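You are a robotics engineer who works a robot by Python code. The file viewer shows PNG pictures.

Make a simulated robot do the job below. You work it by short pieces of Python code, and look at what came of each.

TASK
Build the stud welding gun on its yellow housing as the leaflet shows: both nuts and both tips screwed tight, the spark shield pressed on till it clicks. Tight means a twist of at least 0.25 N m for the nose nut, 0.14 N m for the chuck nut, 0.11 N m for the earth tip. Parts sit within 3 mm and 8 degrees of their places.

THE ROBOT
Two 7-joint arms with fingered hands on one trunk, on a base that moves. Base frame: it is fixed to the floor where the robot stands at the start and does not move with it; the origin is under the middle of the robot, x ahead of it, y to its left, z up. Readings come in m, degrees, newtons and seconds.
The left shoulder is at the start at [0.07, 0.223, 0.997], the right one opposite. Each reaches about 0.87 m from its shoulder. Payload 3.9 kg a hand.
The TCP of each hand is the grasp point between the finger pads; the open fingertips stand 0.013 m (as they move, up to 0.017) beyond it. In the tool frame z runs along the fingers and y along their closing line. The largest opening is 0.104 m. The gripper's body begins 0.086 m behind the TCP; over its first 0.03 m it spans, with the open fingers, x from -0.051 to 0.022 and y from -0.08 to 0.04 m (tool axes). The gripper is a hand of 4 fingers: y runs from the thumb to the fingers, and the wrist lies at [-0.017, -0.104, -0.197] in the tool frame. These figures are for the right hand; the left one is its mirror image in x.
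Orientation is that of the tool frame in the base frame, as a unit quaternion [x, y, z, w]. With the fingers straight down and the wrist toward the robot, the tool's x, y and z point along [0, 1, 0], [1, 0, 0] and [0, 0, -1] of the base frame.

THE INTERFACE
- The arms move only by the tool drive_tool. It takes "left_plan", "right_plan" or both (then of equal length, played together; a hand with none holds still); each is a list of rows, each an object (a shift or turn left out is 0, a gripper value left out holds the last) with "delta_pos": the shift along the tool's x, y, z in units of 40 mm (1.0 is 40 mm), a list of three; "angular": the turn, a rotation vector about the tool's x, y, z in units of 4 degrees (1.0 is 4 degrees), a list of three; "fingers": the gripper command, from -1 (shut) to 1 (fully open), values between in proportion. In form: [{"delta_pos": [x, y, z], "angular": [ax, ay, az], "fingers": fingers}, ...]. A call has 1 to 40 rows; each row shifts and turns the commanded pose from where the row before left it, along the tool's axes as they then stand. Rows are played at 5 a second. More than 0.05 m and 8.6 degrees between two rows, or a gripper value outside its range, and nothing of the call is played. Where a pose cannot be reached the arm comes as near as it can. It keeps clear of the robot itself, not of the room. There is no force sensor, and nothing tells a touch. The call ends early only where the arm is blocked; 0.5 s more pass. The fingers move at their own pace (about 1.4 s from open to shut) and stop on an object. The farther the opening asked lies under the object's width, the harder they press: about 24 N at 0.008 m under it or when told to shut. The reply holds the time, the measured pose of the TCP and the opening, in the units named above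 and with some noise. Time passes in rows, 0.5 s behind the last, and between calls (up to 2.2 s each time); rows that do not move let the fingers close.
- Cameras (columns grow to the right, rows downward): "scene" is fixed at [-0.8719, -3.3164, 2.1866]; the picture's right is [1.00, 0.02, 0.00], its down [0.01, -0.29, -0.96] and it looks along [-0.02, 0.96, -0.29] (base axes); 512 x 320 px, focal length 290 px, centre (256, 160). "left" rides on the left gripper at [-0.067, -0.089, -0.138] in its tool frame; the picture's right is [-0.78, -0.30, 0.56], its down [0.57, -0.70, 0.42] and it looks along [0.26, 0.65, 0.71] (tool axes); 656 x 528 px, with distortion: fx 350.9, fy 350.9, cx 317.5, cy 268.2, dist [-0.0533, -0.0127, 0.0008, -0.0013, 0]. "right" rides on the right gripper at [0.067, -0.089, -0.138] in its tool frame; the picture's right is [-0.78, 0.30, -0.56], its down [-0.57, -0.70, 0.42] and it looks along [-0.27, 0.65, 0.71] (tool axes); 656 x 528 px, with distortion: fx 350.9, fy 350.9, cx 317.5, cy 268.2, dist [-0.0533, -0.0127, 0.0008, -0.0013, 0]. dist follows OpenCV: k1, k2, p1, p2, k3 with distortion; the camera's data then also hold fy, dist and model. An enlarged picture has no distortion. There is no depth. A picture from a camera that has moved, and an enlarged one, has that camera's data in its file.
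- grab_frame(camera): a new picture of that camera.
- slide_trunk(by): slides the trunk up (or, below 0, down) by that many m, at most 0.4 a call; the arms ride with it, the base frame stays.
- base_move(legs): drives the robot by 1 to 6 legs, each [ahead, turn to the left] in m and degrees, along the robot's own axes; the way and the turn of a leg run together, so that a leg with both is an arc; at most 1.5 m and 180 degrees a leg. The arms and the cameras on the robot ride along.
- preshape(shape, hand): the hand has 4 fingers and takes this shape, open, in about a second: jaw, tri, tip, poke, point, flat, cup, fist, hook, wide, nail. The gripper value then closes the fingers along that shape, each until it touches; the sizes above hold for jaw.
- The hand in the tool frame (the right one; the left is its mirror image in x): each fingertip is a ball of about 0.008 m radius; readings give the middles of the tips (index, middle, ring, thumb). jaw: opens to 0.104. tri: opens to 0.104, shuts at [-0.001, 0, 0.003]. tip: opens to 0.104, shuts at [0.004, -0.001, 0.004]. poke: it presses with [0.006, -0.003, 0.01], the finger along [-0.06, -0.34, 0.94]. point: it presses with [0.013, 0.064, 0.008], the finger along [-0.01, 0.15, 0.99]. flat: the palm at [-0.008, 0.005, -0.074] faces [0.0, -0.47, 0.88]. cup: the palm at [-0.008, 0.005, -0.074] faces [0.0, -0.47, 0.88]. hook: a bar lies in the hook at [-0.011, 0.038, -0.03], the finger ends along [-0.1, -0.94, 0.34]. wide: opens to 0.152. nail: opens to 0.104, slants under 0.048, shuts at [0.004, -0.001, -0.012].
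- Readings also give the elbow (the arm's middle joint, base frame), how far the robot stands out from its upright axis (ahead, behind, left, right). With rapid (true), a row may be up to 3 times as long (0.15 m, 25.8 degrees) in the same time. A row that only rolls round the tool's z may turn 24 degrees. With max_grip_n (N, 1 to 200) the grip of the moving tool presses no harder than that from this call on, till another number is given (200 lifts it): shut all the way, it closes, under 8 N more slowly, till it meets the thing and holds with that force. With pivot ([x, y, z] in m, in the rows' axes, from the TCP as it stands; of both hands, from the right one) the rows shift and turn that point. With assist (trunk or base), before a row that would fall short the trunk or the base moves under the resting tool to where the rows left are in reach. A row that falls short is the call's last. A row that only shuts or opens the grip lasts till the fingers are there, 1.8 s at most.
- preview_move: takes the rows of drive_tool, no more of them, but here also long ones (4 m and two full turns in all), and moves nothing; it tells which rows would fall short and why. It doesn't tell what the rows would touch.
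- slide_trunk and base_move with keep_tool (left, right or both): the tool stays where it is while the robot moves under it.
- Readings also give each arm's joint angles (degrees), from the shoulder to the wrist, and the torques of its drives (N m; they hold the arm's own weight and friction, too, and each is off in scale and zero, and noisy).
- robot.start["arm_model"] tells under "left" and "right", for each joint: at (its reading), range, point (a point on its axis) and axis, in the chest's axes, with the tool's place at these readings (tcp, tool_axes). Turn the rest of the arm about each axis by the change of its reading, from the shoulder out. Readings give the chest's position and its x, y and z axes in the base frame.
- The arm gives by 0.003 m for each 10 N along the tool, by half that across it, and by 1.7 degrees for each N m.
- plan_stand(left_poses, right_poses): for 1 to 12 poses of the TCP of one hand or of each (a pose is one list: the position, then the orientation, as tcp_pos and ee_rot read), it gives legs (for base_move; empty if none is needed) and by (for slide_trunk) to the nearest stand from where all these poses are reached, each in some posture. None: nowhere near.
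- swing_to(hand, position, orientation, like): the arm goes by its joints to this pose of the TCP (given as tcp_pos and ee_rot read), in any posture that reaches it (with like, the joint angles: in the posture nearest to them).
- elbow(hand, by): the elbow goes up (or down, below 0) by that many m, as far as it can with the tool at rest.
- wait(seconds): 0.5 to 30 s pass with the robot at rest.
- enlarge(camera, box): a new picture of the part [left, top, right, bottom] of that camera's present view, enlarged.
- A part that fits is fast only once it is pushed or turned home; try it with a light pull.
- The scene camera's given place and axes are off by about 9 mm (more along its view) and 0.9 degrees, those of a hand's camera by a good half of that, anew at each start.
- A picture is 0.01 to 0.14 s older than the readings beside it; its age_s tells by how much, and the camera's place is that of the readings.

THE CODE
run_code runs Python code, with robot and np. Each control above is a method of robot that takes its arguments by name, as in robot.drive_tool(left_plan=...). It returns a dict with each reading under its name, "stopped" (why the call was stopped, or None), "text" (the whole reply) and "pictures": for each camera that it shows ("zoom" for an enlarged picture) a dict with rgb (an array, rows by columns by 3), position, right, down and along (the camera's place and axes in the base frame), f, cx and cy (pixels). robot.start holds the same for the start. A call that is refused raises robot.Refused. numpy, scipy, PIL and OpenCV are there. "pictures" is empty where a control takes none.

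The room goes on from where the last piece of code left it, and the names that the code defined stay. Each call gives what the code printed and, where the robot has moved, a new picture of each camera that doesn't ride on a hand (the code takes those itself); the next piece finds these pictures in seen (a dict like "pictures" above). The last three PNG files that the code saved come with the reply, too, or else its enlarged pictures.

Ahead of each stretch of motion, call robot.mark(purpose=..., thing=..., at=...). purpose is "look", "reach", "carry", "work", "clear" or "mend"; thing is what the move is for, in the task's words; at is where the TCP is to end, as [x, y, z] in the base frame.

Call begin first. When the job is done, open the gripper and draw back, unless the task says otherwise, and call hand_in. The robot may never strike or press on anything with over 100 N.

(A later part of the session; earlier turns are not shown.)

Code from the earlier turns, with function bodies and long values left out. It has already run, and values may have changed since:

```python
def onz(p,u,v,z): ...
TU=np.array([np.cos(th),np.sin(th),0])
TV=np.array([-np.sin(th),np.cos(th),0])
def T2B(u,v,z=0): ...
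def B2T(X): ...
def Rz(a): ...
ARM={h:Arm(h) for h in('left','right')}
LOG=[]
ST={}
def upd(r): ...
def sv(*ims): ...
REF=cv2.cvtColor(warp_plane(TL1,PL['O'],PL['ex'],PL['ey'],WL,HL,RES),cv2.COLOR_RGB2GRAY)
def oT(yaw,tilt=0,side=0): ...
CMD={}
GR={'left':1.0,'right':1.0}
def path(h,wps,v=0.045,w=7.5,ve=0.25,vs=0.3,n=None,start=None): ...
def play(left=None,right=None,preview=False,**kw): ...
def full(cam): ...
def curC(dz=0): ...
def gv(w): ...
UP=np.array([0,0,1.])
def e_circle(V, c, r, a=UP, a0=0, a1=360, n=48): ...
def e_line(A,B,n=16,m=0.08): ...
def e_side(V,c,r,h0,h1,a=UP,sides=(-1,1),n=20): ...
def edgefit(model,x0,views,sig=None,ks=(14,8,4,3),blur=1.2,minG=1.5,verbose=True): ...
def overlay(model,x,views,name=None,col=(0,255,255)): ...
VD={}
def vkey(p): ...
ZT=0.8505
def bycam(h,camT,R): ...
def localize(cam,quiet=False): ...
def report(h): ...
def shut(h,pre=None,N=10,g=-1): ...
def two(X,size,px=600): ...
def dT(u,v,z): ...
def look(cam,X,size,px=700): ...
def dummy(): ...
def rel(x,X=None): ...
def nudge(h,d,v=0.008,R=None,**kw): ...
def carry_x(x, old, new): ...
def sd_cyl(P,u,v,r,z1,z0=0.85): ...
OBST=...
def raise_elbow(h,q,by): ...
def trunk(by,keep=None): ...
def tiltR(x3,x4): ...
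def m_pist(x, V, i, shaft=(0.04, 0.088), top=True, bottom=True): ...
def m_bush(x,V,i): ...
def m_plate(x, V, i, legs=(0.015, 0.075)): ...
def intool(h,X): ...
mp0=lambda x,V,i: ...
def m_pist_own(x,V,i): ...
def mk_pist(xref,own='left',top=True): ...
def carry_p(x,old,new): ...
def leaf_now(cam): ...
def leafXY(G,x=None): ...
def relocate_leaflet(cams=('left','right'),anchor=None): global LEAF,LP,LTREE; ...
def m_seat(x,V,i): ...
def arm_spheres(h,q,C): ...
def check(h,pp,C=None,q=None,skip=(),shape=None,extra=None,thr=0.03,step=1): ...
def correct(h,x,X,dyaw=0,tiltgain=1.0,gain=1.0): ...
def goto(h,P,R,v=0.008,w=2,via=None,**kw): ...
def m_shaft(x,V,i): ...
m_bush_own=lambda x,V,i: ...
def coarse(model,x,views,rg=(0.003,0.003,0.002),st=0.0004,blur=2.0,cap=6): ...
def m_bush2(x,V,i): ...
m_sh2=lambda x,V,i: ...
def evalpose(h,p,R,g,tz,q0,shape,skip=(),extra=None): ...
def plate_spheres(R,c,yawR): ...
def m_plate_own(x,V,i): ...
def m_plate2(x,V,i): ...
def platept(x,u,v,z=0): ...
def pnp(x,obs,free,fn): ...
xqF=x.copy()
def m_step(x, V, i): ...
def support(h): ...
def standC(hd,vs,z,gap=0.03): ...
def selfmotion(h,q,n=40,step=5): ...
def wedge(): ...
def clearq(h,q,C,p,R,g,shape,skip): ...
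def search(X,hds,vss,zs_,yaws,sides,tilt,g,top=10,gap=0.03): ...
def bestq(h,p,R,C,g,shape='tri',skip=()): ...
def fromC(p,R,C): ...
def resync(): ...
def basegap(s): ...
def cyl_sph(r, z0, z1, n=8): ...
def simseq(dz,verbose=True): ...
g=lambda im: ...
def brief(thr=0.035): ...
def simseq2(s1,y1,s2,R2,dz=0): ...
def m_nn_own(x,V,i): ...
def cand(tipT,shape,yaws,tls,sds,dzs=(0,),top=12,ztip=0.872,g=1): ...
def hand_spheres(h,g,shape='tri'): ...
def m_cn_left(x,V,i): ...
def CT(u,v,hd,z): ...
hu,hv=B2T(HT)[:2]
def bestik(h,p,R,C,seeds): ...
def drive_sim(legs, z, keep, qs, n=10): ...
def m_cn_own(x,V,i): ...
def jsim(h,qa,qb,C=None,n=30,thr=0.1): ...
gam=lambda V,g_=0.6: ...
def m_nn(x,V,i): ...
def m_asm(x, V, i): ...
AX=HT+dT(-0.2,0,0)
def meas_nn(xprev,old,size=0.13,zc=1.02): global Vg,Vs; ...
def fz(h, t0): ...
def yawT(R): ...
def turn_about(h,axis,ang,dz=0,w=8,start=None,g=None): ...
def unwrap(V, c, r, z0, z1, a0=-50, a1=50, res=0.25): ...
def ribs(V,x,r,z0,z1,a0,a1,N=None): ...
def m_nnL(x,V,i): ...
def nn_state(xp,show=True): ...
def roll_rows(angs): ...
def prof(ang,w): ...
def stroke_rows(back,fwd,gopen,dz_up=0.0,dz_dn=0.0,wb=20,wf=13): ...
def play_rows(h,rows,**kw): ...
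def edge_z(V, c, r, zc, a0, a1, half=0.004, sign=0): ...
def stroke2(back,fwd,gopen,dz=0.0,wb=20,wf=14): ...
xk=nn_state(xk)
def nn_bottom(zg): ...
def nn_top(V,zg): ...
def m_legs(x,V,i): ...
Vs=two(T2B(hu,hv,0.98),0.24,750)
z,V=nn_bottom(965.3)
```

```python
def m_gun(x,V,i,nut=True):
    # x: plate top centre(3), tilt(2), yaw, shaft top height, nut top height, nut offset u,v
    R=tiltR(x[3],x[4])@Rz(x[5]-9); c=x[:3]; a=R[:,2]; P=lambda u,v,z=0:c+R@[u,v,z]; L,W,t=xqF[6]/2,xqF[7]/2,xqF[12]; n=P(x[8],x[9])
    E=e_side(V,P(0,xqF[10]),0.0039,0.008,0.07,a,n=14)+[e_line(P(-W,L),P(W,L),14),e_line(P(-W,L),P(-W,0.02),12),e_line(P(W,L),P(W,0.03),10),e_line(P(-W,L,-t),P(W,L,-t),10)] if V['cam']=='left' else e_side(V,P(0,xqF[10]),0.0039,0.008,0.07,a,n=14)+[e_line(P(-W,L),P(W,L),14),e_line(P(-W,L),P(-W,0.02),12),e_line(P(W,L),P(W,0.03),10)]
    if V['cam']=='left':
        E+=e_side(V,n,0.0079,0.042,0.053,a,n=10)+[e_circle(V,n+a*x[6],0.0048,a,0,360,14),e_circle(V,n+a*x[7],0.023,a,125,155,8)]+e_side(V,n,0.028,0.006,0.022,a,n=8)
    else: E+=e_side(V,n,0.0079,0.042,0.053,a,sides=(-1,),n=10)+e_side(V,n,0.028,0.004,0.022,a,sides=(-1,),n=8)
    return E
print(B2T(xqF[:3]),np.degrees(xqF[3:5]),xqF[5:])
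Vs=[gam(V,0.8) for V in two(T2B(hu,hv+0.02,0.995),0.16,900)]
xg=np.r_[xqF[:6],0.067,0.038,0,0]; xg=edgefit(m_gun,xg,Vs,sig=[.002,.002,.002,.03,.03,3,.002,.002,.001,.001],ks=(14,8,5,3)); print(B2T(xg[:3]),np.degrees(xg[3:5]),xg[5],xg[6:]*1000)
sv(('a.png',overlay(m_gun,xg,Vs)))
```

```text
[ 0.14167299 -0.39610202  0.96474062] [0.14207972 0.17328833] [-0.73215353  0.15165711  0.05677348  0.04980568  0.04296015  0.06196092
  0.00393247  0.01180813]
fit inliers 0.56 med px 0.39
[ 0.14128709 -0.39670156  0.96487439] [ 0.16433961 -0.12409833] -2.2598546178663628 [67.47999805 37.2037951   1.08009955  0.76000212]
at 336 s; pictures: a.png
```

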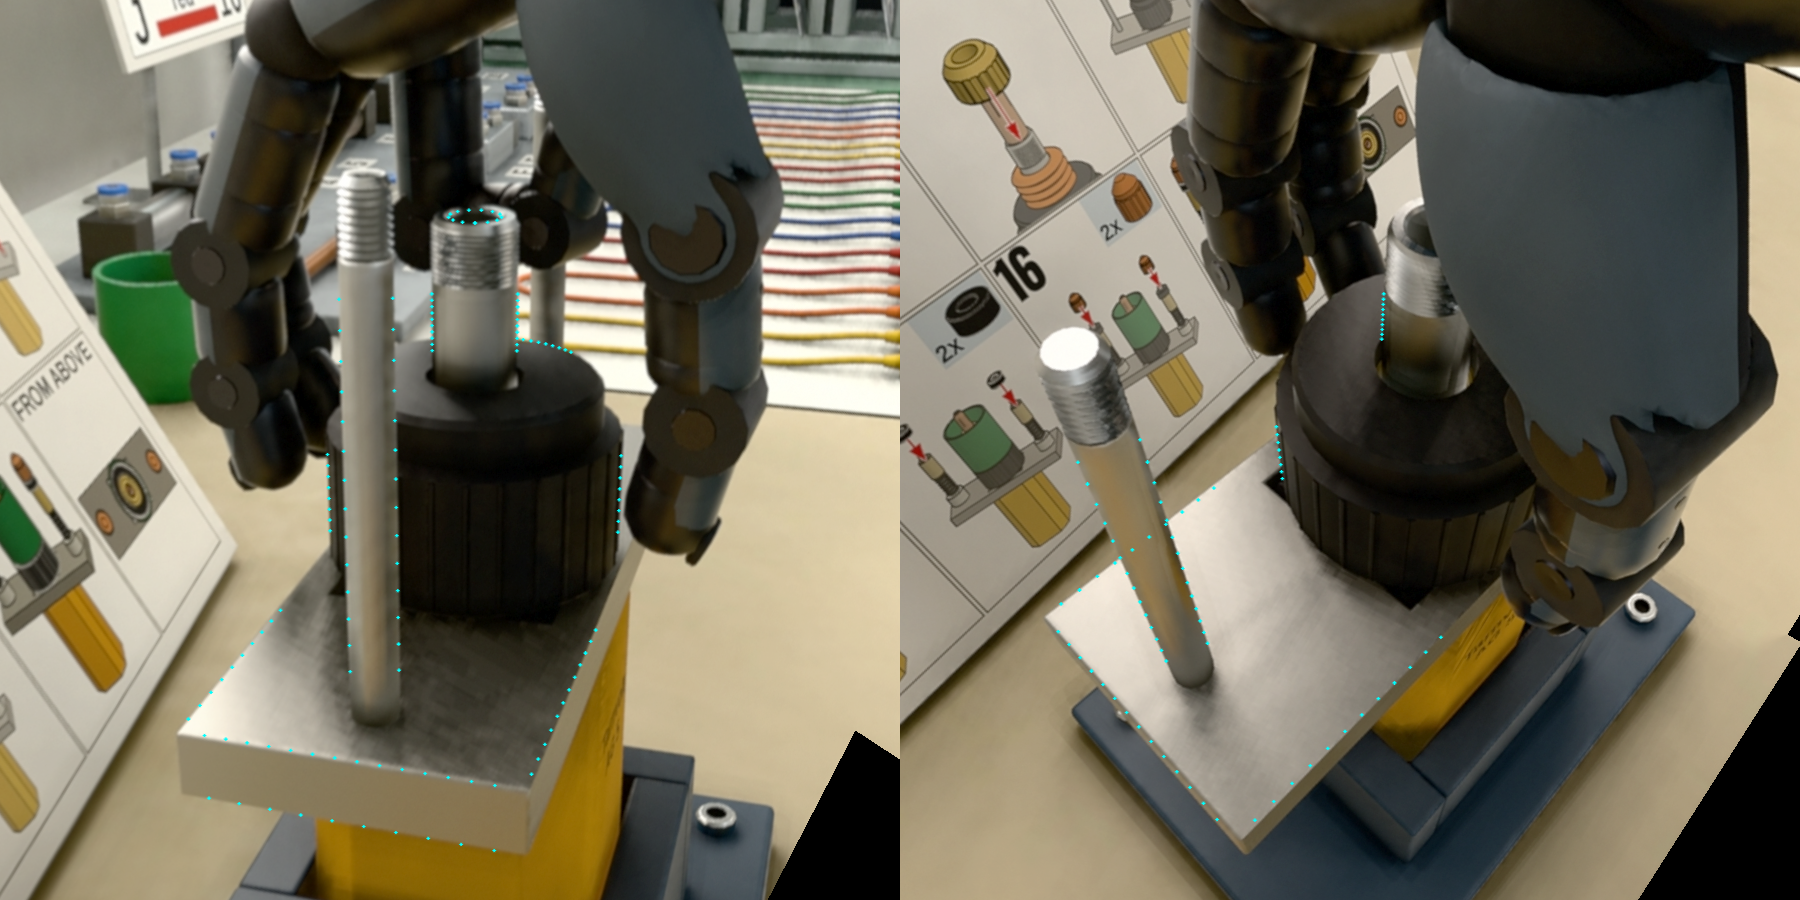

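```python
def tq_axis(h,t0,pt=None):
    # wrench on the tool from the change of joint torques: force (T axes) and moment about the vertical through pt
    q=np.array(ST[h+'_joint angles']); C=curC(); p,R,Ps,As=ARM[h].fk(q); J=np.hstack([np.cross(As,p-Ps),As]); dt=np.array(ST[h+'_joint torques'])-t0
    W=1/np.array([.6,.6,.4,.4,.25,.25,.06]); w=-np.linalg.lstsq(J*W[:,None],dt*W,rcond=None)[0]; F=C[1]@w[:3]; M=C[1]@w[3:]; return np.array([F@TU,F@TV,F[2]]).round(1),np.array([M@TU,M@TV,M[2]]).round(2)
q=np.array(ST['right_joint angles']); p_,R_,Ps,As=ARM['right'].fk(q); print('j7 axis in tool',R_.T@As[6],R_.T@(Ps[6]-p_))
play_rows('right',roll_rows(prof(22,14))+[{'angular':[0,0,0]},{'fingers':-1}],max_grip_n=16); t0=np.array(ST['right_joint torques']); print(t0,ST['right_fingertips'])
z,V0=nn_bottom(965.5)
play_rows('right',roll_rows([-3,-3,-3,-3])); print(ST['right_joint torques'],tq_axis('right',t0),ST['right_fingertips'])
```

```text
j7 axis in tool [-1.96765539e-05  6.01806426e-01  7.98641988e-01] [-0.01679188 -0.07138306 -0.15260882]
right t 338.0 err mm [-0.8 -2.  -1.1] deg [-0.17 -0.16 -0.19] open 0.0477 q [16.1, 22.9, -65.9, 110.1, -10.2, -78.3, 66.2] tq [-1.48, 0.15, 0.04]
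[ 8.63 -1.21  5.96  9.71 -1.48  0.15  0.04] [[0.0098, 0.0311, 0.0048], [-0.0112, 0.0299, 0.0033], [-0.0297, -0.0068, -0.0561], [0.0002, -0.0345, 0.0034]]
bottom 966.28 ribs (29, np.float64(6.16), np.float64(1.22))
right t 339.3 err mm [ 0.1 -1.2 -2.4] deg [-0.16  0.02  0.84] open 0.0458 q [14.5, 17.9, -65.2, 107.0, -15.2, -84.9, 73.4] tq [-1.5, -0.89, 0.23]
[7.27, -2.42, 5.73, 8.89, -1.5, -0.89, 0.23] (array([ 0.7, -4.3, -0.2]), array([ 1.47, -0.4 ,  1.21])) [[0.0104, 0.0306, 0.004], [-0.0112, 0.0299, 0.0033], [-0.0299, -0.0044, -0.0639], [-0.0035, -0.0343, 0.0034]]
at 339 s; pictures: scene, 1677_zoom.png, 1678_zoom.png, 1679_zoom.png
```

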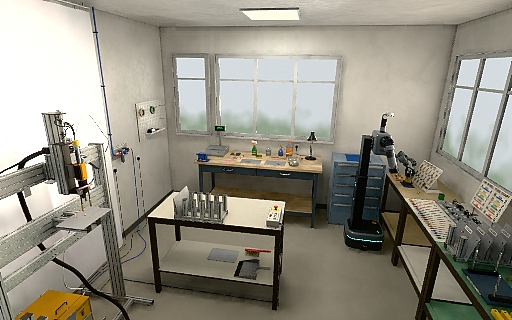

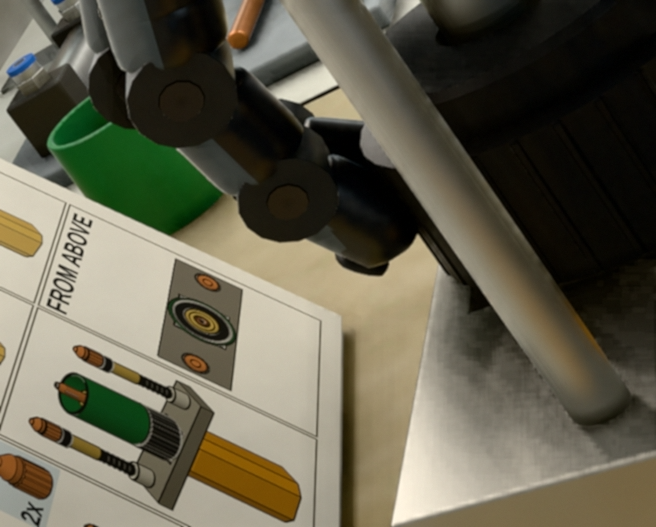

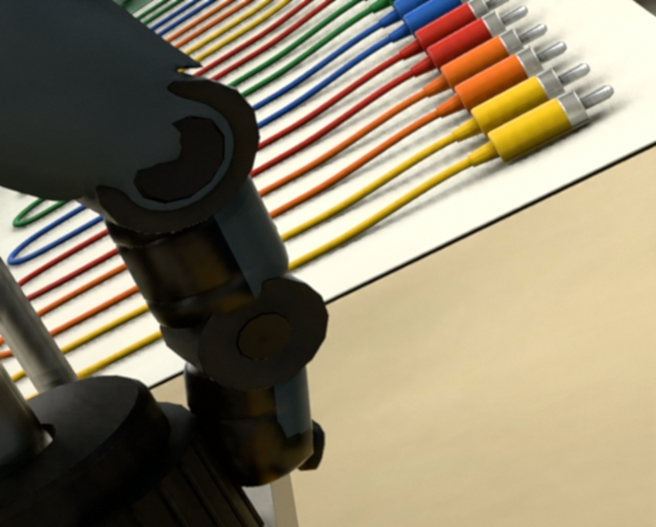

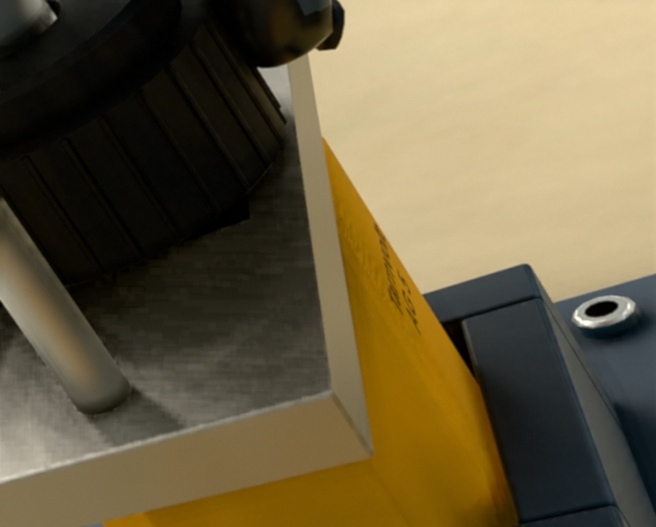

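```python
z,V1=nn_bottom(965.5); localize('right'); report('right'); sv(('a.png',np.hstack([V0['rgb'],V1['rgb']])))
```

```text
bottom 965.71 ribs (29, np.float64(5.06), np.float64(1.06))
loc r339.3 142 rms 0.59 [1.62 0.   1.03] [0.076 0.083 0.167]
right true-cmd mm [-0.1 -0.8 -0.7] deg [-0.14 -0.07  1.03]
at 339 s; pictures: a.png
```

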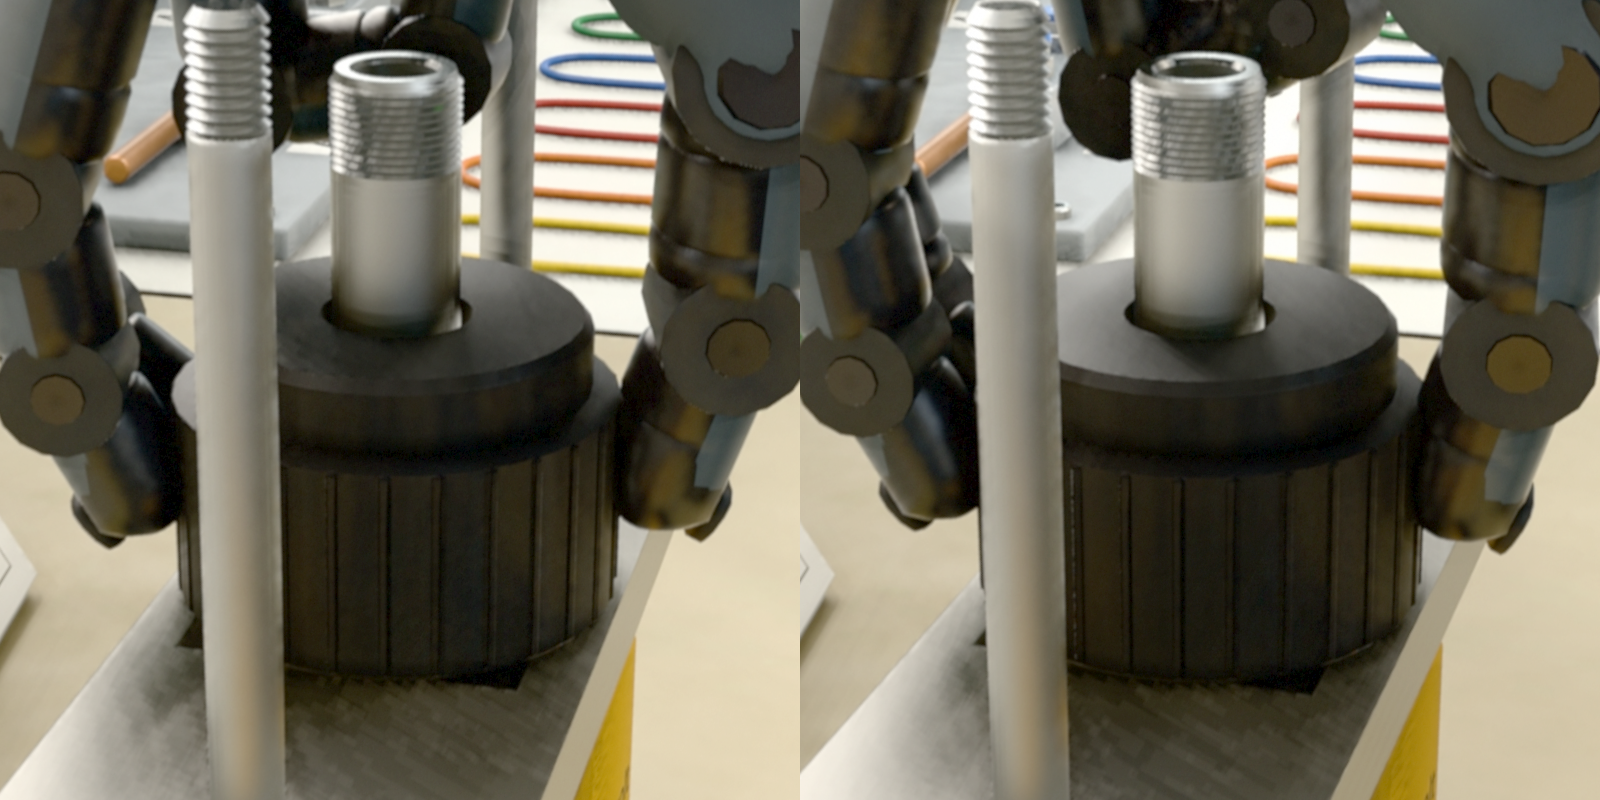

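```python
OBST['nose']=('c',hu,hv,0.028,1.003)
OBSR2=bycam('right',(0.075,-0.675,1.10),oT(62,36)); print(B2T(OBSR2[0]))
P0,R0=CMD['right']; GRs=GR['right']; GR['right']=gv(0.066)
ppr=path('right',[(P0+dT(0,0,40),oT(8)),(P0+dT(0,-8,85),oT(15)),(T2B(0.17,-0.50,1.095),oT(40,15)),OBSR2+(gv(0.05),)],v=0.04); GR['right']=GRs
check('right',ppr,skip=('nose','thread','bush2'),thr=0.04)
BP=T2B(0.262,-0.068,0.87)
ppl=path('left',[(T2B(0.21,-0.13,1.01),oT(-30,16),1),(BP+dT(-8,0,60),oT(-4,2),gv(0.06)),(BP+dT(0,0,38),oT(0))],v=0.04); q=check('left',ppl,shape='tri',thr=0.06)
for yaw in(-25,-12,0,12):
    check('left',path('left',[(T2B(0.30,-0.05,0.97),oT(yaw)),(T2B(0.394,-0.049,0.94),oT(yaw),gv(0.03)),(T2B(0.394,-0.049,0.905),oT(yaw))],start=ppl[-1][:2]),q=q,shape='tri',skip=('chuck',),thr=0.06)
```

```text
[ 0.20638006 -0.57211473  1.04097762]
right 14 rows; ik True jmargin 9 q [ 47.  76. -95. 108.  42.  29.  16.] elb [-0.09 -0.9   1.37] {'housing': (25, 0, 'hand11'), 'shaft': (15, 0, 'hand9'), 'legR': (17, 0, 'hand9'), 'plate': (14, 0, 'hand11')}
left 12 rows; ik True jmargin 37 q [ 29.  71. -77.  91.   8. -24.  88.] elb [-0.09  0.06  1.32] {'leaflet': (36, 6, 'hand0'), 'table': (44, 11, 'hand0'), 'block': (60, 11, 'hand4'), 'bellows': (32, 11, 'hand11'), 'board': (47, 11, 'hand12')}
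left 9 rows; ik True jmargin 11 q [  64.   44. -136.   41.   48.   23.   73.] elb [ 0.04 -0.06  1.32] {'table': (41, 8, 'hand0'), 'block': (14, 8, 'hand0'), 'bellows': (41, 0, 'hand11'), 'board': (52, 0, 'hand11')}
left 8 rows; ik True jmargin 24 q [  64.   49. -123.   55.   62.    4.   59.] elb [ 0.04 -0.04  1.34] {'leaflet': (57, 7, 'hand25'), 'table': (41, 7, 'hand0'), 'block': (14, 7, 'hand0'), 'bellows': (40, 0, 'hand11'), 'board': (55, 0, 'hand11')}
left 8 rows; ik True jmargin 49 q [ 51.  53. -93.  59.  46. -14.  62.] elb [ 0.01 -0.02  1.31] {'leaflet': (33, 7, 'hand25'), 'table': (41, 7, 'hand0'), 'block': (14, 7, 'hand0'), 'bellows': (40, 0, 'hand11'), 'board': (55, 0, 'hand11')}
left 8 rows; ik True jmargin 47 q [ 46.  51. -83.  60.  35. -25.  74.] elb [-0.   -0.02  1.29] {'leaflet': (9, 7, 'hand25'), 'table': (41, 7, 'hand0'), 'block': (14, 7, 'hand0'), 'bellows': (40, 0, 'hand11'), 'board': (55, 0, 'hand11')}
at 339 s; pictures: none, as the robot has not moved
```

```python
robot.mark(purpose='clear',thing='nose nut',at=OBSR2[0].tolist())
play_rows('right',[{'fingers':gv(0.066)}])
upd(robot.preshape(shape='tri',hand='left')); GR['left']=1
robot.mark(purpose='reach',thing='bellows',at=(BP+[0,0,0.0]).tolist())
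ppl=path('left',[(T2B(0.20,-0.125,1.015),oT(-30,16),gv(0.07)),(BP+dT(-10,0,62),oT(-2,2),gv(0.056)),(BP+dT(0,0,34),oT(2))],v=0.04,n=len(ppr)); check('left',ppl,thr=0.05)
r=play(left=ppl,right=ppr,preview=True)
if 'fall short' not in r['text']: play(left=ppl,right=ppr)
```

```text
right t 340.7 err mm [-1.  -1.1 -1.5] deg [-0.   -0.   -0.06] open 0.0648 q [14.3, 17.5, -65.1, 106.8, -15.6, -85.5, 74.0] tq [-1.4, -0.02, -0.03]
left 14 rows; ik True jmargin 35 q [ 26.  69. -73.  91.   9. -27.  86.] elb [-0.1   0.06  1.31] {'table': (40, 13, 'hand0'), 'bellows': (27, 13, 'hand11'), 'board': (47, 13, 'hand12')}
14 every row is in reach
left fingertips at the last pose, as now bent (base frame): [[1.183, 0.272, 0.901], [1.188, 0.294, 0.9], [1.124, 0.322, 0.956], [1.069, 0.298, 0.903]]
right fingertips at the last pose, as now bent (base frame): [[1.005, -0.164, 1.062], [1.023, -0.177, 1.062], [0.994, -0.247, 1.08], [0.973, -0.224, 1.014]]
left t 344.9 T [ 0.2632 -0.0676  0.9037] err mm [ 1.3  0.2 -0.3] deg [-0.14  0.33 -0.22] open 0.0556 q [26.2, 69.4, -72.5, 90.9, 10.5, -26.7, 84.1] elb [-0.1   0.06  1.31]
right t 344.9 T [ 0.2072 -0.5729  1.0391] err mm [ 0.7 -0.9 -1.9] deg [-0.16 -0.01  0.21] open 0.0501 q [43.8, 76.2, -91.2, 107.2, 38.4, 28.8, 18.7] elb [-0.1  -0.9   1.36]
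at 345 s; pictures: scene
```

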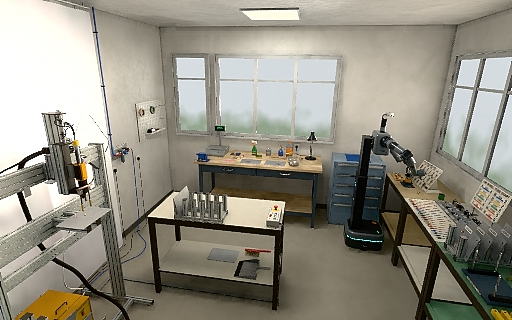

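```python
localize('left'); localize('right'); report('left'); report('right')
Vb=look('left',BP-[0,0,0.008],0.07,700); Vr=gam(look('right',T2B(hu,hv,1.0),0.16,700),0.8)
sv(('a.png',np.hstack([Vb['rgb'],Vr['rgb']])),('b.png',np.hstack([full('left')['rgb'],full('right')['rgb']])))
print(REF.shape); sv(('c.png',REF))
```

```text
loc l344.9 24 rms 0.57 [-0.06 -0.74  0.13] [ 0.055 -0.031 -0.071]
loc r344.9 160 rms 0.40 [-0.01  0.58 -0.03] [-0.053 -0.019  0.043]
left true-cmd mm [ 1. -0.  1.] deg [-0.09  0.35 -0.14]
right true-cmd mm [-0.2 -2.2 -1.3] deg [-0.11 -0.18  0.21]
(1070, 1500)
at 345 s; pictures: a.png, b.png, c.png
```

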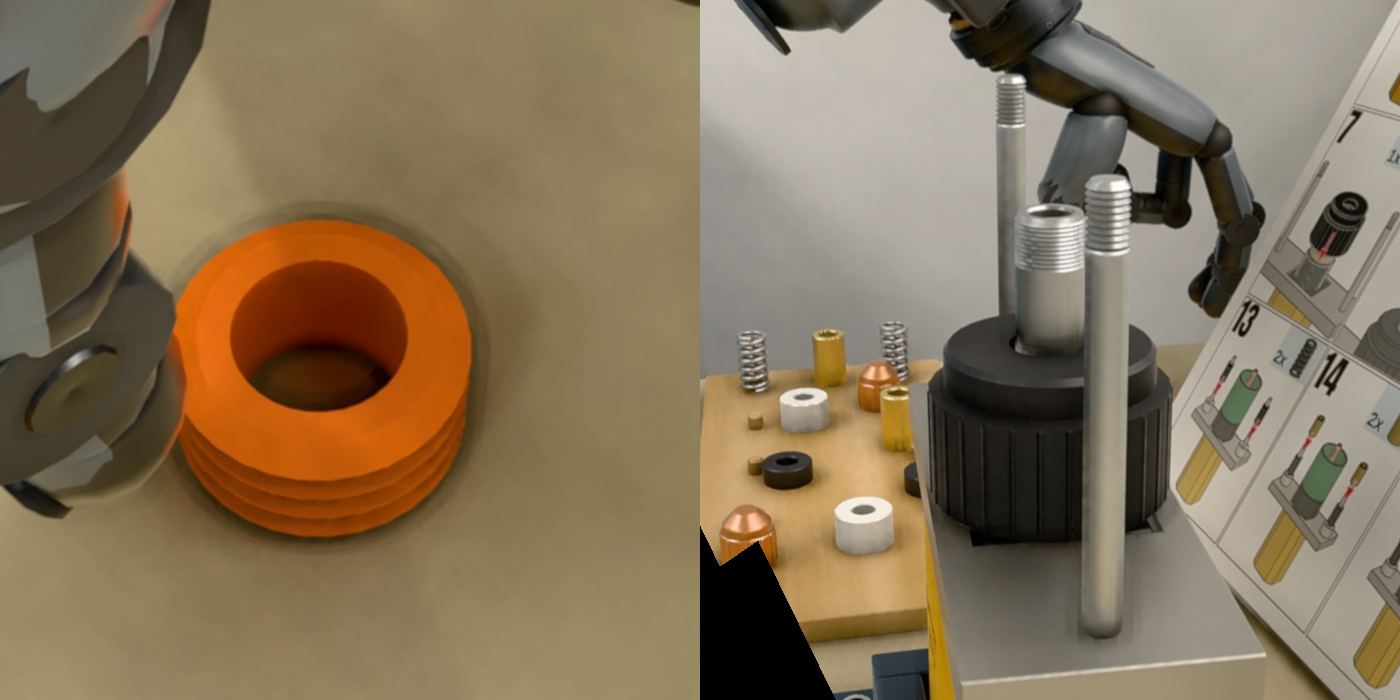

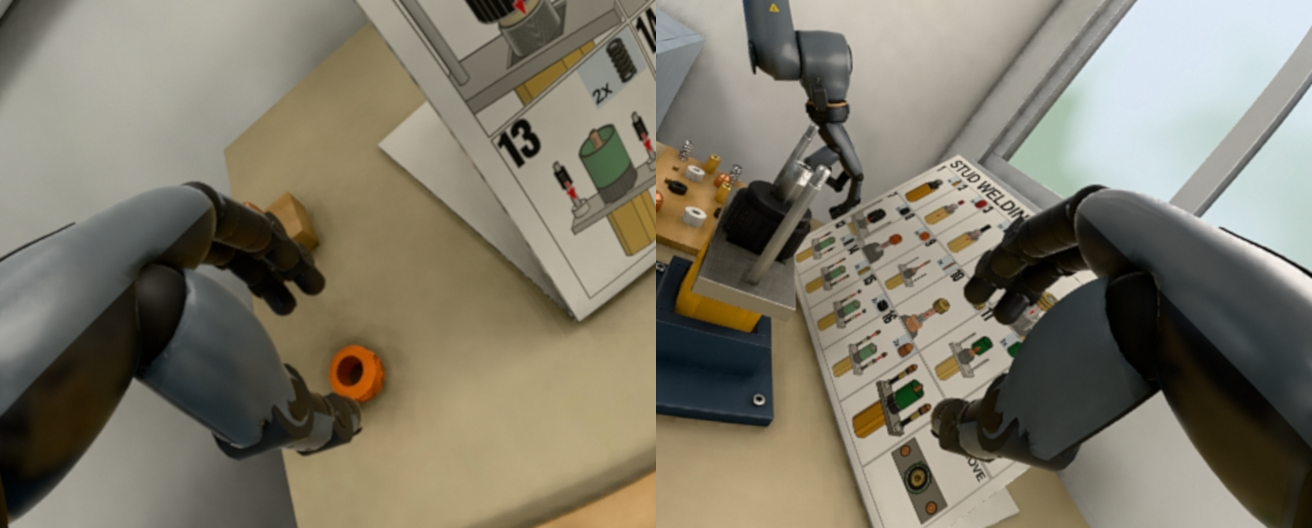

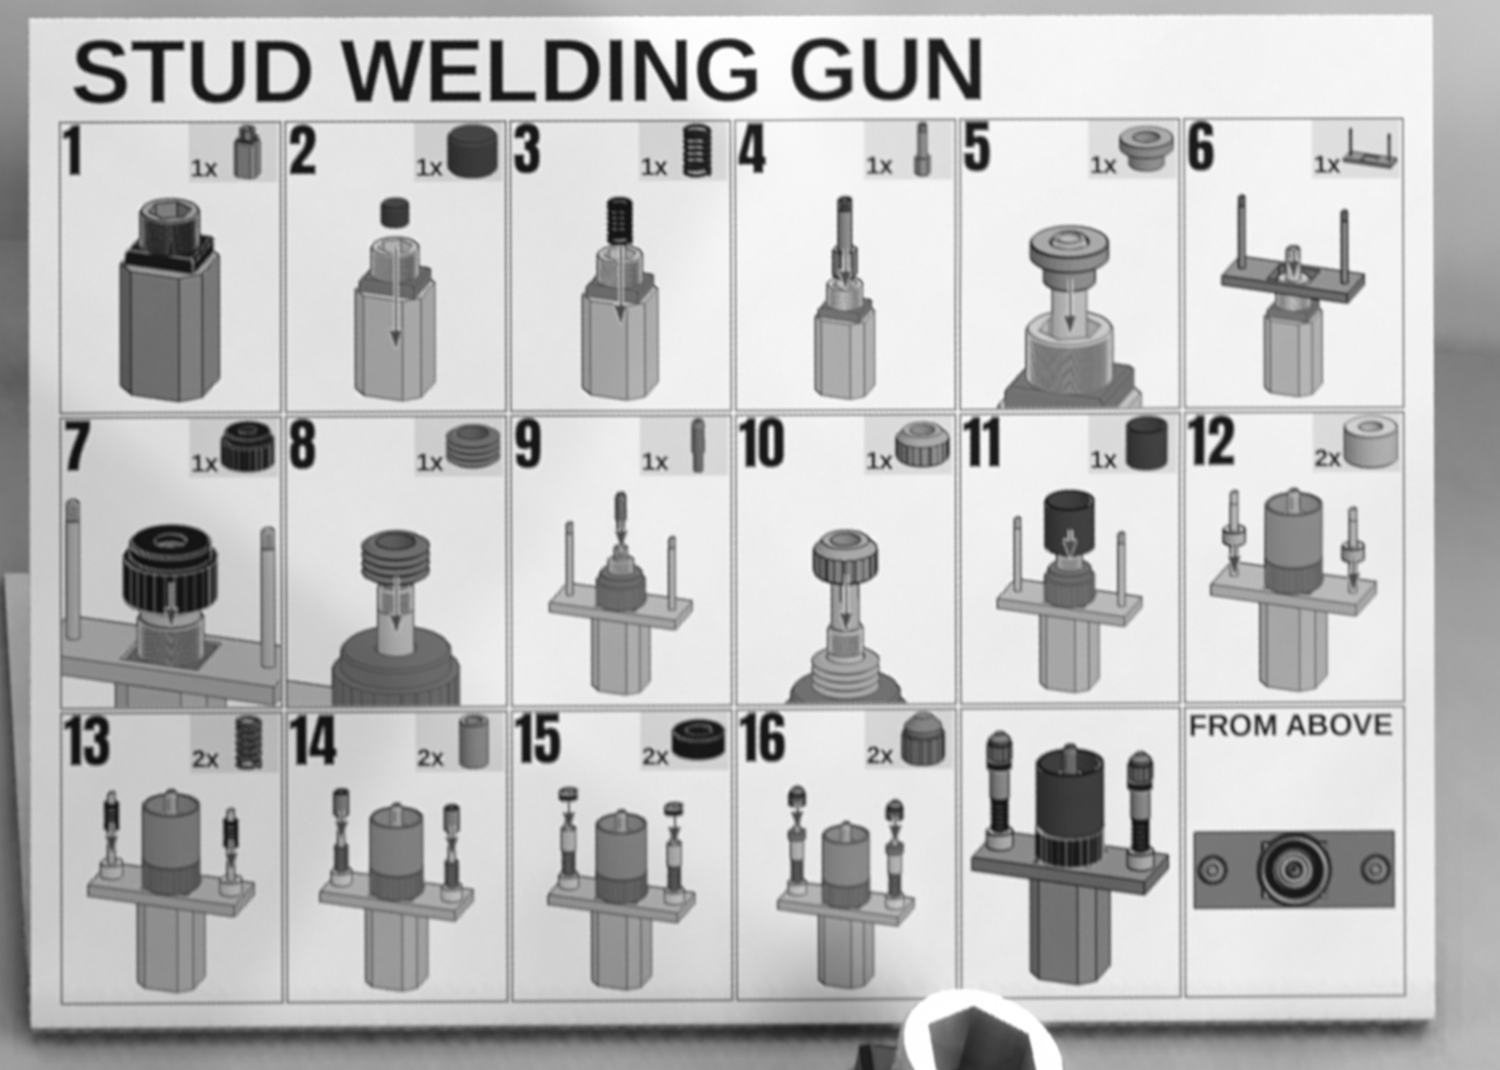

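```python
def m_bel0(x,V,i):
    c=x[:3]; b=np.r_[c[:2],ZT]
    return [e_circle(V,c,x[3],UP,0,360,36),e_circle(V,b,x[3],UP,135,225,14),e_circle(V,c-UP*x[5],x[4],UP,-50,110,24),e_circle(V,b+UP*x[5],x[4],UP,-45,55,16)]
x0=np.r_[onz(Vb,319,335,0.867),0.0088,0.015,0.002]
xb=edgefit(m_bel0,x0,[Vb],sig=[.003,.003,.004,.001,.001,.001],ks=(14,8,5,3)); print(B2T(xb[:3]),xb[3:]*1000,(xb[2]-ZT)*1000,intool('left',xb[:3])*1000)
sv(('a.png',overlay(m_bel0,xb,[Vb])))
```

```text
fit inliers 0.89 med px 0.12
[ 0.25925849 -0.06636313  0.86647897] [ 8.68889206 15.05533118  1.94897041] 15.978965928979406 [ 1.73319893 -3.42566996 38.58436164]
at 345 s; pictures: a.png
```

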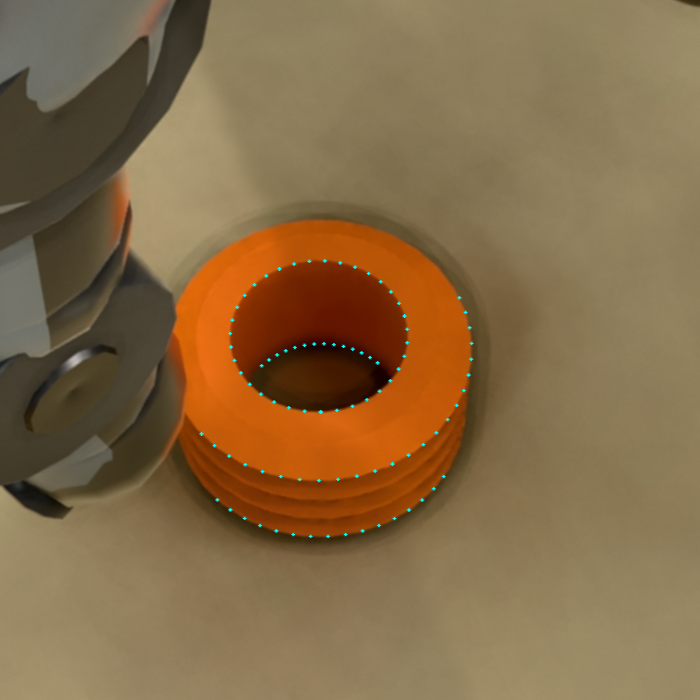

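```python
R=oT(2); it=intool('left',xb[:3]); P=CMD['left'][0]+CMD['left'][1]@(it+[0,-0.0008,0.0014])
robot.mark(purpose='reach',thing='bellows',at=P.tolist())
shut('left',path('left',[(P+[0,0,0.018],R,gv(0.048)),(P,R,gv(0.044))],v=0.016,ve=0.2),N=9)
OBST.pop('bellows',None); OBST['nose']=('c',hu,hv,0.028,1.003)
AX=T2B(0.1424,-0.396)
belS=cyl_sph(0.015,-0.0015,0.0145)
pp=path('left',[(P+dT(-3,0,30),R),(T2B(0.19,-0.15,1.02),oT(-8)),(T2B(0.15,-0.29,1.09),oT(-16)),(AX+dT(0,12,0)+[0,0,1.085],oT(-20)),(AX+[0,0,1.054],oT(-20))],v=0.045,ve=0.1); check('left',pp,extra=belS,thr=0.05)
check('left',path('left',[(AX+[0,0,1.017],oT(-20),gv(0.04))],start=pp[-1][:2]),thr=0.03)
```

```text
left t 348.1 T [ 0.2596 -0.068   0.8642] err mm [ 1.6 -1.9  0.2] deg [-0.07  0.25 -0.22] open 0.0218 q [22.8, 63.0, -70.4, 82.7, 5.5, -23.8, 85.0] elb [-0.1   0.04  1.28]
tips [[-7.3, 15.9, 3.9], [11.1, 18.0, 3.3], [30.5, -7.4, -58.9], [0.5, -21.0, 3.5]]
left 14 rows; ik True jmargin 2 q [ 41.  53. -80. 131.  11. -71.  78.] elb [-0.02 -0.01  1.28] {'table': (12, 0, 'part'), 'board': (50, 0, 'hand12'), 'shaft': (8, 13, 'part'), 'bush2': (44, 13, 'part'), 'legL': (22, 9, 'part'), 'legR': (35, 13, 'hand0'), 'nose': (37, 13, 'part')}
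left 3 rows; ik True jmargin 15 q [ 36.  50. -80. 126.   6. -68.  77.] elb [-0.04 -0.01  1.26] {'thread': (17, 2, 'hand11'), 'shaft': (0, 0, 'hand11'), 'bush2': (10, 2, 'hand11'), 'legL': (24, 2, 'hand8'), 'nose': (1, 2, 'hand11')}
at 348 s; pictures: scene
```

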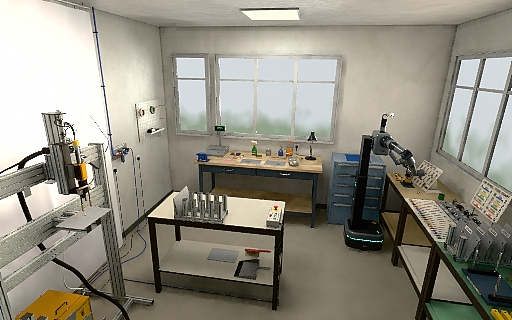

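```python
robot.mark(purpose='carry',thing='bellows',at=(AX+[0,0,1.017]).tolist())
pp=path('left',[(P+dT(-3,0,30),R),(T2B(0.215,-0.15,1.0),oT(-6)),(T2B(0.19,-0.30,1.08),oT(-14)),(AX+dT(8,10,0)+[0,0,1.074],oT(-18)),(AX+[0,0,1.054],oT(-18))],v=0.045,ve=0.1); check('left',pp,extra=belS,thr=0.05)
if check.ok and check.mm>5: play(left=pp)
```

```text
left 14 rows; ik True jmargin 10 q [ 42.  53. -81. 131.  11. -73.  81.] elb [-0.02 -0.01  1.28] {'leaflet': (41, 3, 'hand1'), 'table': (12, 0, 'part'), 'board': (49, 0, 'hand13'), 'shaft': (8, 13, 'part'), 'bush2': (43, 13, 'part'), 'legL': (19, 10, 'hand11'), 'legR': (36, 13, 'hand0'), 'nose': (36, 13, 'part')}
left t 351.3 T [ 0.1418 -0.3971  1.0539] err mm [-0.8 -1.  -0.1] deg [-0.16  0.04  0.09] open 0.0211 q [42.1, 52.5, -81.0, 131.0, 10.9, -73.0, 81.2] elb [-0.02 -0.01  1.28]
at 351 s; pictures: scene
```

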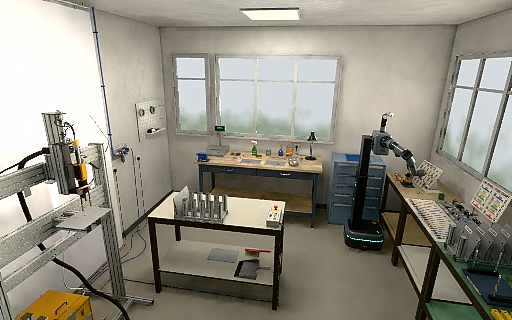

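```python
Vs=two(AX+[0,0,1.038],0.07,750); old=report('left')
def m_bel(x,V,i):
    a=tiltR(x[3],x[4])[:,2]; c=x[:3]; r=0.01505
    if V['cam']=='left': return [e_circle(V,c,0.0087,a,0,360,30),e_circle(V,c-a*0.002,r,a,-10,100,16),e_circle(V,c-a*0.014,r,a,-5,55,12)]
    return [e_circle(V,c-a*0.002,r,a,-40,25,10),e_circle(V,c-a*0.006,r,a,-40,25,10),e_circle(V,c-a*0.014,r,a,-85,85,24)]
x0=np.r_[old[0]+old[1]@np.array([0,0.0005,-0.002]),0,0]
xb1=edgefit(m_bel,coarse(m_bel,x0,Vs,rg=(.003,.003,.002)),Vs,sig=[.003,.003,.002,.1,.1],ks=(12,8,5,3)); rel(xb1,AX); print(intool('left',xb1[:3])*1000)
def m_shtop(x,V,i):
    c=x[:3]
    if V['cam']=='left': return e_side(V,c,0.0079,-0.026,-0.013,n=10)
    return e_side(V,c,0.0079,-0.026,-0.013,sides=(-1,),n=14)+[e_circle(V,c,0.0048,UP,0,360,16)]
xs=edgefit(m_shtop,AX+[0,0,1.0323],Vs,sig=[.002,.002,.001],ks=(10,6,3)); print((B2T(xs)-B2T(AX))*1000)
sv(('a.png',overlay(lambda x,V,i:m_bel(xb1,V,i)+m_shtop(xs,V,i),xb1,Vs)))
```

```text
loc l351.3 110 rms 0.79 [0.38 0.16 0.14] [0.04  0.042 0.071]
loc r351.3 157 rms 0.38 [0.08 0.63 0.  ] [-0.057 -0.034  0.05 ]
left true-cmd mm [-0.1 -0.2  1.6] deg [-0.13 -0.02  0.18]
fit inliers 0.64 med px 0.15
part-target T mm [   1.5    1.3 1057.2] tilt [0.9 0.1]
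[ 1.89644292  1.03499546 -1.61079681]
fit inliers 0.32 med px 0.32
[-4.61319959e-02  4.98170651e-01  1.03212058e+03]
at 351 s; pictures: a.png
```

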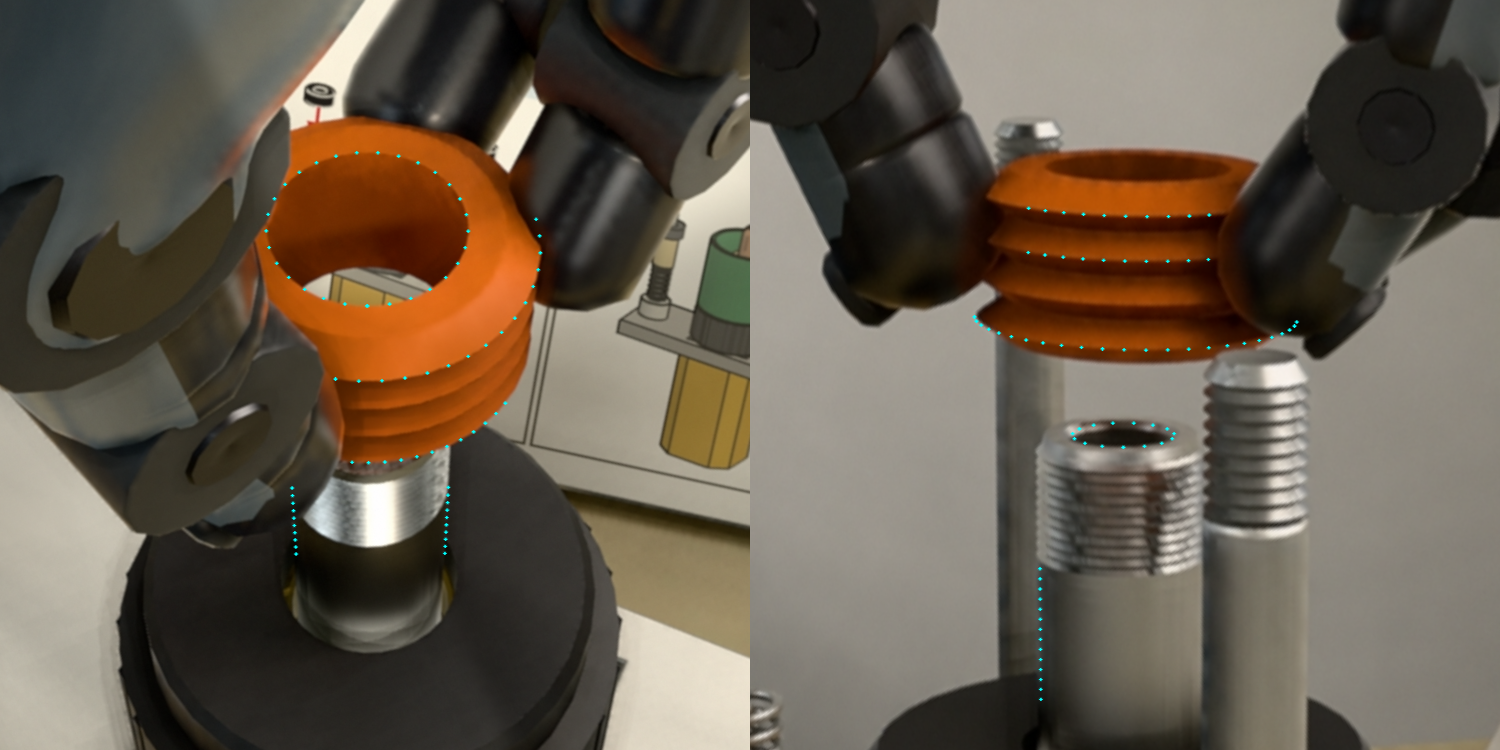

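```python
AX=AX+dT(0,0.3,0); t0=np.array(ST['left_joint torques'])
Pa,R=correct('left',xb1,AX+[0,0,1.0535],tiltgain=0.7); Pb,_=correct('left',xb1,AX+[0,0,1.042],tiltgain=0.7)
goto('left',Pb,R,v=0.005,via=[(Pa,R)]); F=fz('left',t0); print(F,ST['left_fingertips'])
Vs=two(AX+[0,0,1.03],0.07,750); new=report('left')
xb2=edgefit(m_bel,carry_x(xb1,old,new),Vs,sig=[.003,.003,.002,.1,.1],ks=(12,8,5,3)); rel(xb2,AX); old=new; print(intool('left',xb2[:3])*1000)
sv(('a.png',overlay(m_bel,xb2,Vs)))
```

```text
left t 352.6 T [ 0.1406 -0.3982  1.0428] err mm [-0.4 -1.1  4.1] deg [-0.25 -0.06  0.09] open 0.022 q [41.1, 51.4, -81.9, 129.1, 8.5, -72.1, 81.6] elb [-0.02 -0.01  1.28]
[-1.   1.8  9.2] [[-0.0073, 0.0159, 0.0039], [0.0109, 0.0181, 0.0046], [0.0299, -0.0044, -0.0638], [-0.0004, -0.0197, 0.0018]]
loc l352.6 113 rms 0.73 [-0.76 -0.51  0.19] [ 0.015 -0.002  0.148]
loc r352.6 156 rms 0.37 [0.01 0.61 0.05] [-0.052 -0.039  0.043]
left true-cmd mm [ 1.8 -1.7  5.5] deg [-0.27  0.01 -0.04]
fit inliers 0.36 med px 0.31
part-target T mm [   3.1   -1.2 1046.5] tilt [ 1.6 -2.3]
[ 2.23501611  2.02817246 -2.2712876 ]
at 353 s; pictures: scene, a.png
```

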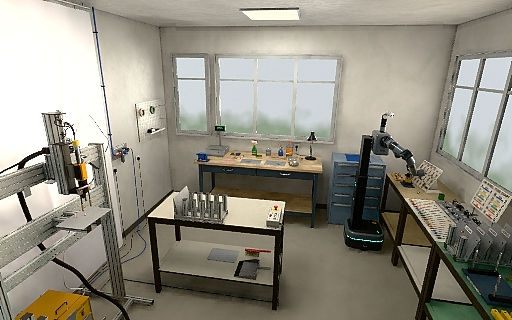

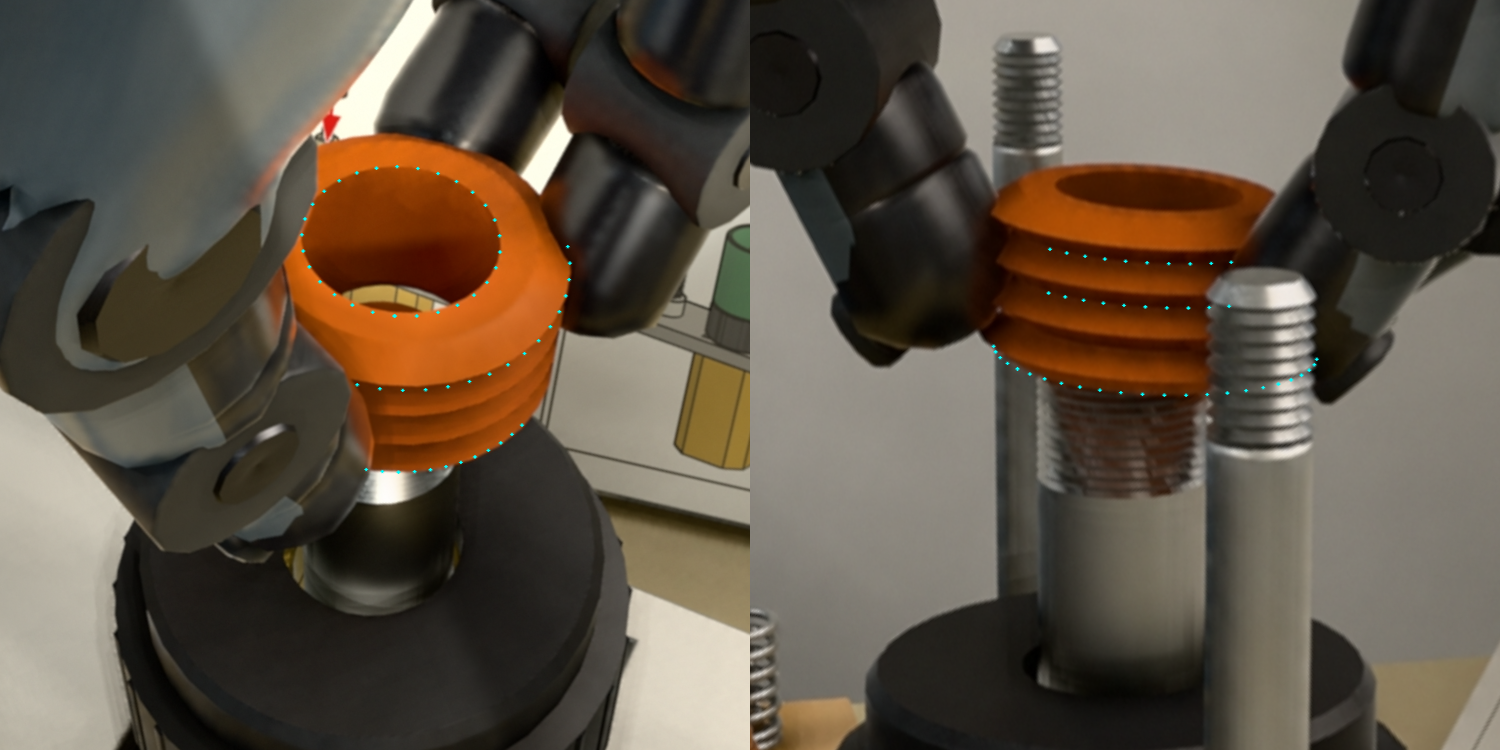

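```python
robot.mark(purpose='mend',thing='bellows',at=(AX+[0,0,1.017]).tolist())
nudge('left',dT(-1.0,0.5,9),v=0.006); print(fz('left',t0))
```

```text
left t 353.8 T [ 0.1392 -0.399   1.0482] err mm [-1.  -2.4  0.5] deg [-0.11  0.16 -0.07] open 0.0208 q [42.0, 52.1, -82.3, 130.2, 9.2, -72.6, 82.1] elb [-0.02 -0.01  1.28]
[ 0.5 -0.9 -0.8]
at 354 s; pictures: scene
```

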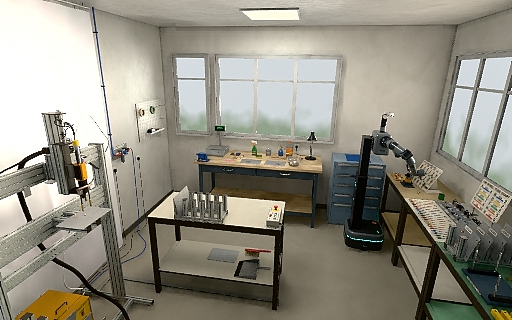

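```python
def meas(model,xp,old,h,X,size,sig,co=(.002,.002,.002),ks=(10,6,4,3),g=None,extra=None):
    global Vs
    Vs=two(X,size,750); new=report(h)
    if g: Vs=[gam(V,g) for V in Vs]
    x0=carry_x(xp,old,new); x0=coarse(model,x0,Vs,rg=co) if co else x0
    x=edgefit(model,x0,Vs,sig=sig,ks=ks); rel(x,X*[1,1,0]); print('in tool',(intool(h,x[:3])*1000).round(1))
    sv(('a.png',overlay(model if extra is None else (lambda y,V,i:model(y,V,i)+extra(V,i)),x,Vs))); return x,new
xb2[3:5]=0.01,-0.01
xb3,old=meas(m_bel,xb2,old,'left',AX+[0,0,1.035],0.07,[.003,.003,.002,.1,.1])
def m_shtop(x,V,i):
    c=x[:3]
    if V['cam']=='left': return e_side(V,c,0.0079,-0.026,-0.014,sides=(1,),n=10)+[e_circle(V,np.r_[c[:2],1.0023],0.0095,UP,-100,100,16)]
    return e_side(V,c,0.0079,-0.026,-0.013,sides=(-1,),n=14)+e_side(V,c,0.0079,-0.026,-0.013,sides=(1,),n=6)
xs=edgefit(m_shtop,AX+[0,0,1.0323],[gam(V) for V in Vs],sig=[.002,.002,0],ks=(8,5,3)); print((B2T(xs)-B2T(AX))*1000)
sv(('a.png',overlay(lambda x,V,i:m_bel(xb3,V,i)+m_shtop(xs,V,i),xb1,Vs)))
```

```text
loc l353.8 104 rms 0.84 [-0.05  0.01 -0.43] [-0.058  0.062  0.154]
loc r353.8 167 rms 0.37 [ 0.22 -0.23 -0.27] [ 0.02  -0.004  0.008]
left true-cmd mm [ 0.5 -1.2  1. ] deg [-0.13  0.1   0.15]
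fit inliers 0.73 med px 0.21
part-target T mm [-3.0000e-01 -6.0000e-01  1.0508e+03] tilt [ 1.4 -0.4]
in tool [ 1.8  1.  -2. ]
fit inliers 0.33 med px 0.38
[9.40502576e-02 1.93176228e-01 1.03230000e+03]
at 354 s; pictures: a.png
```

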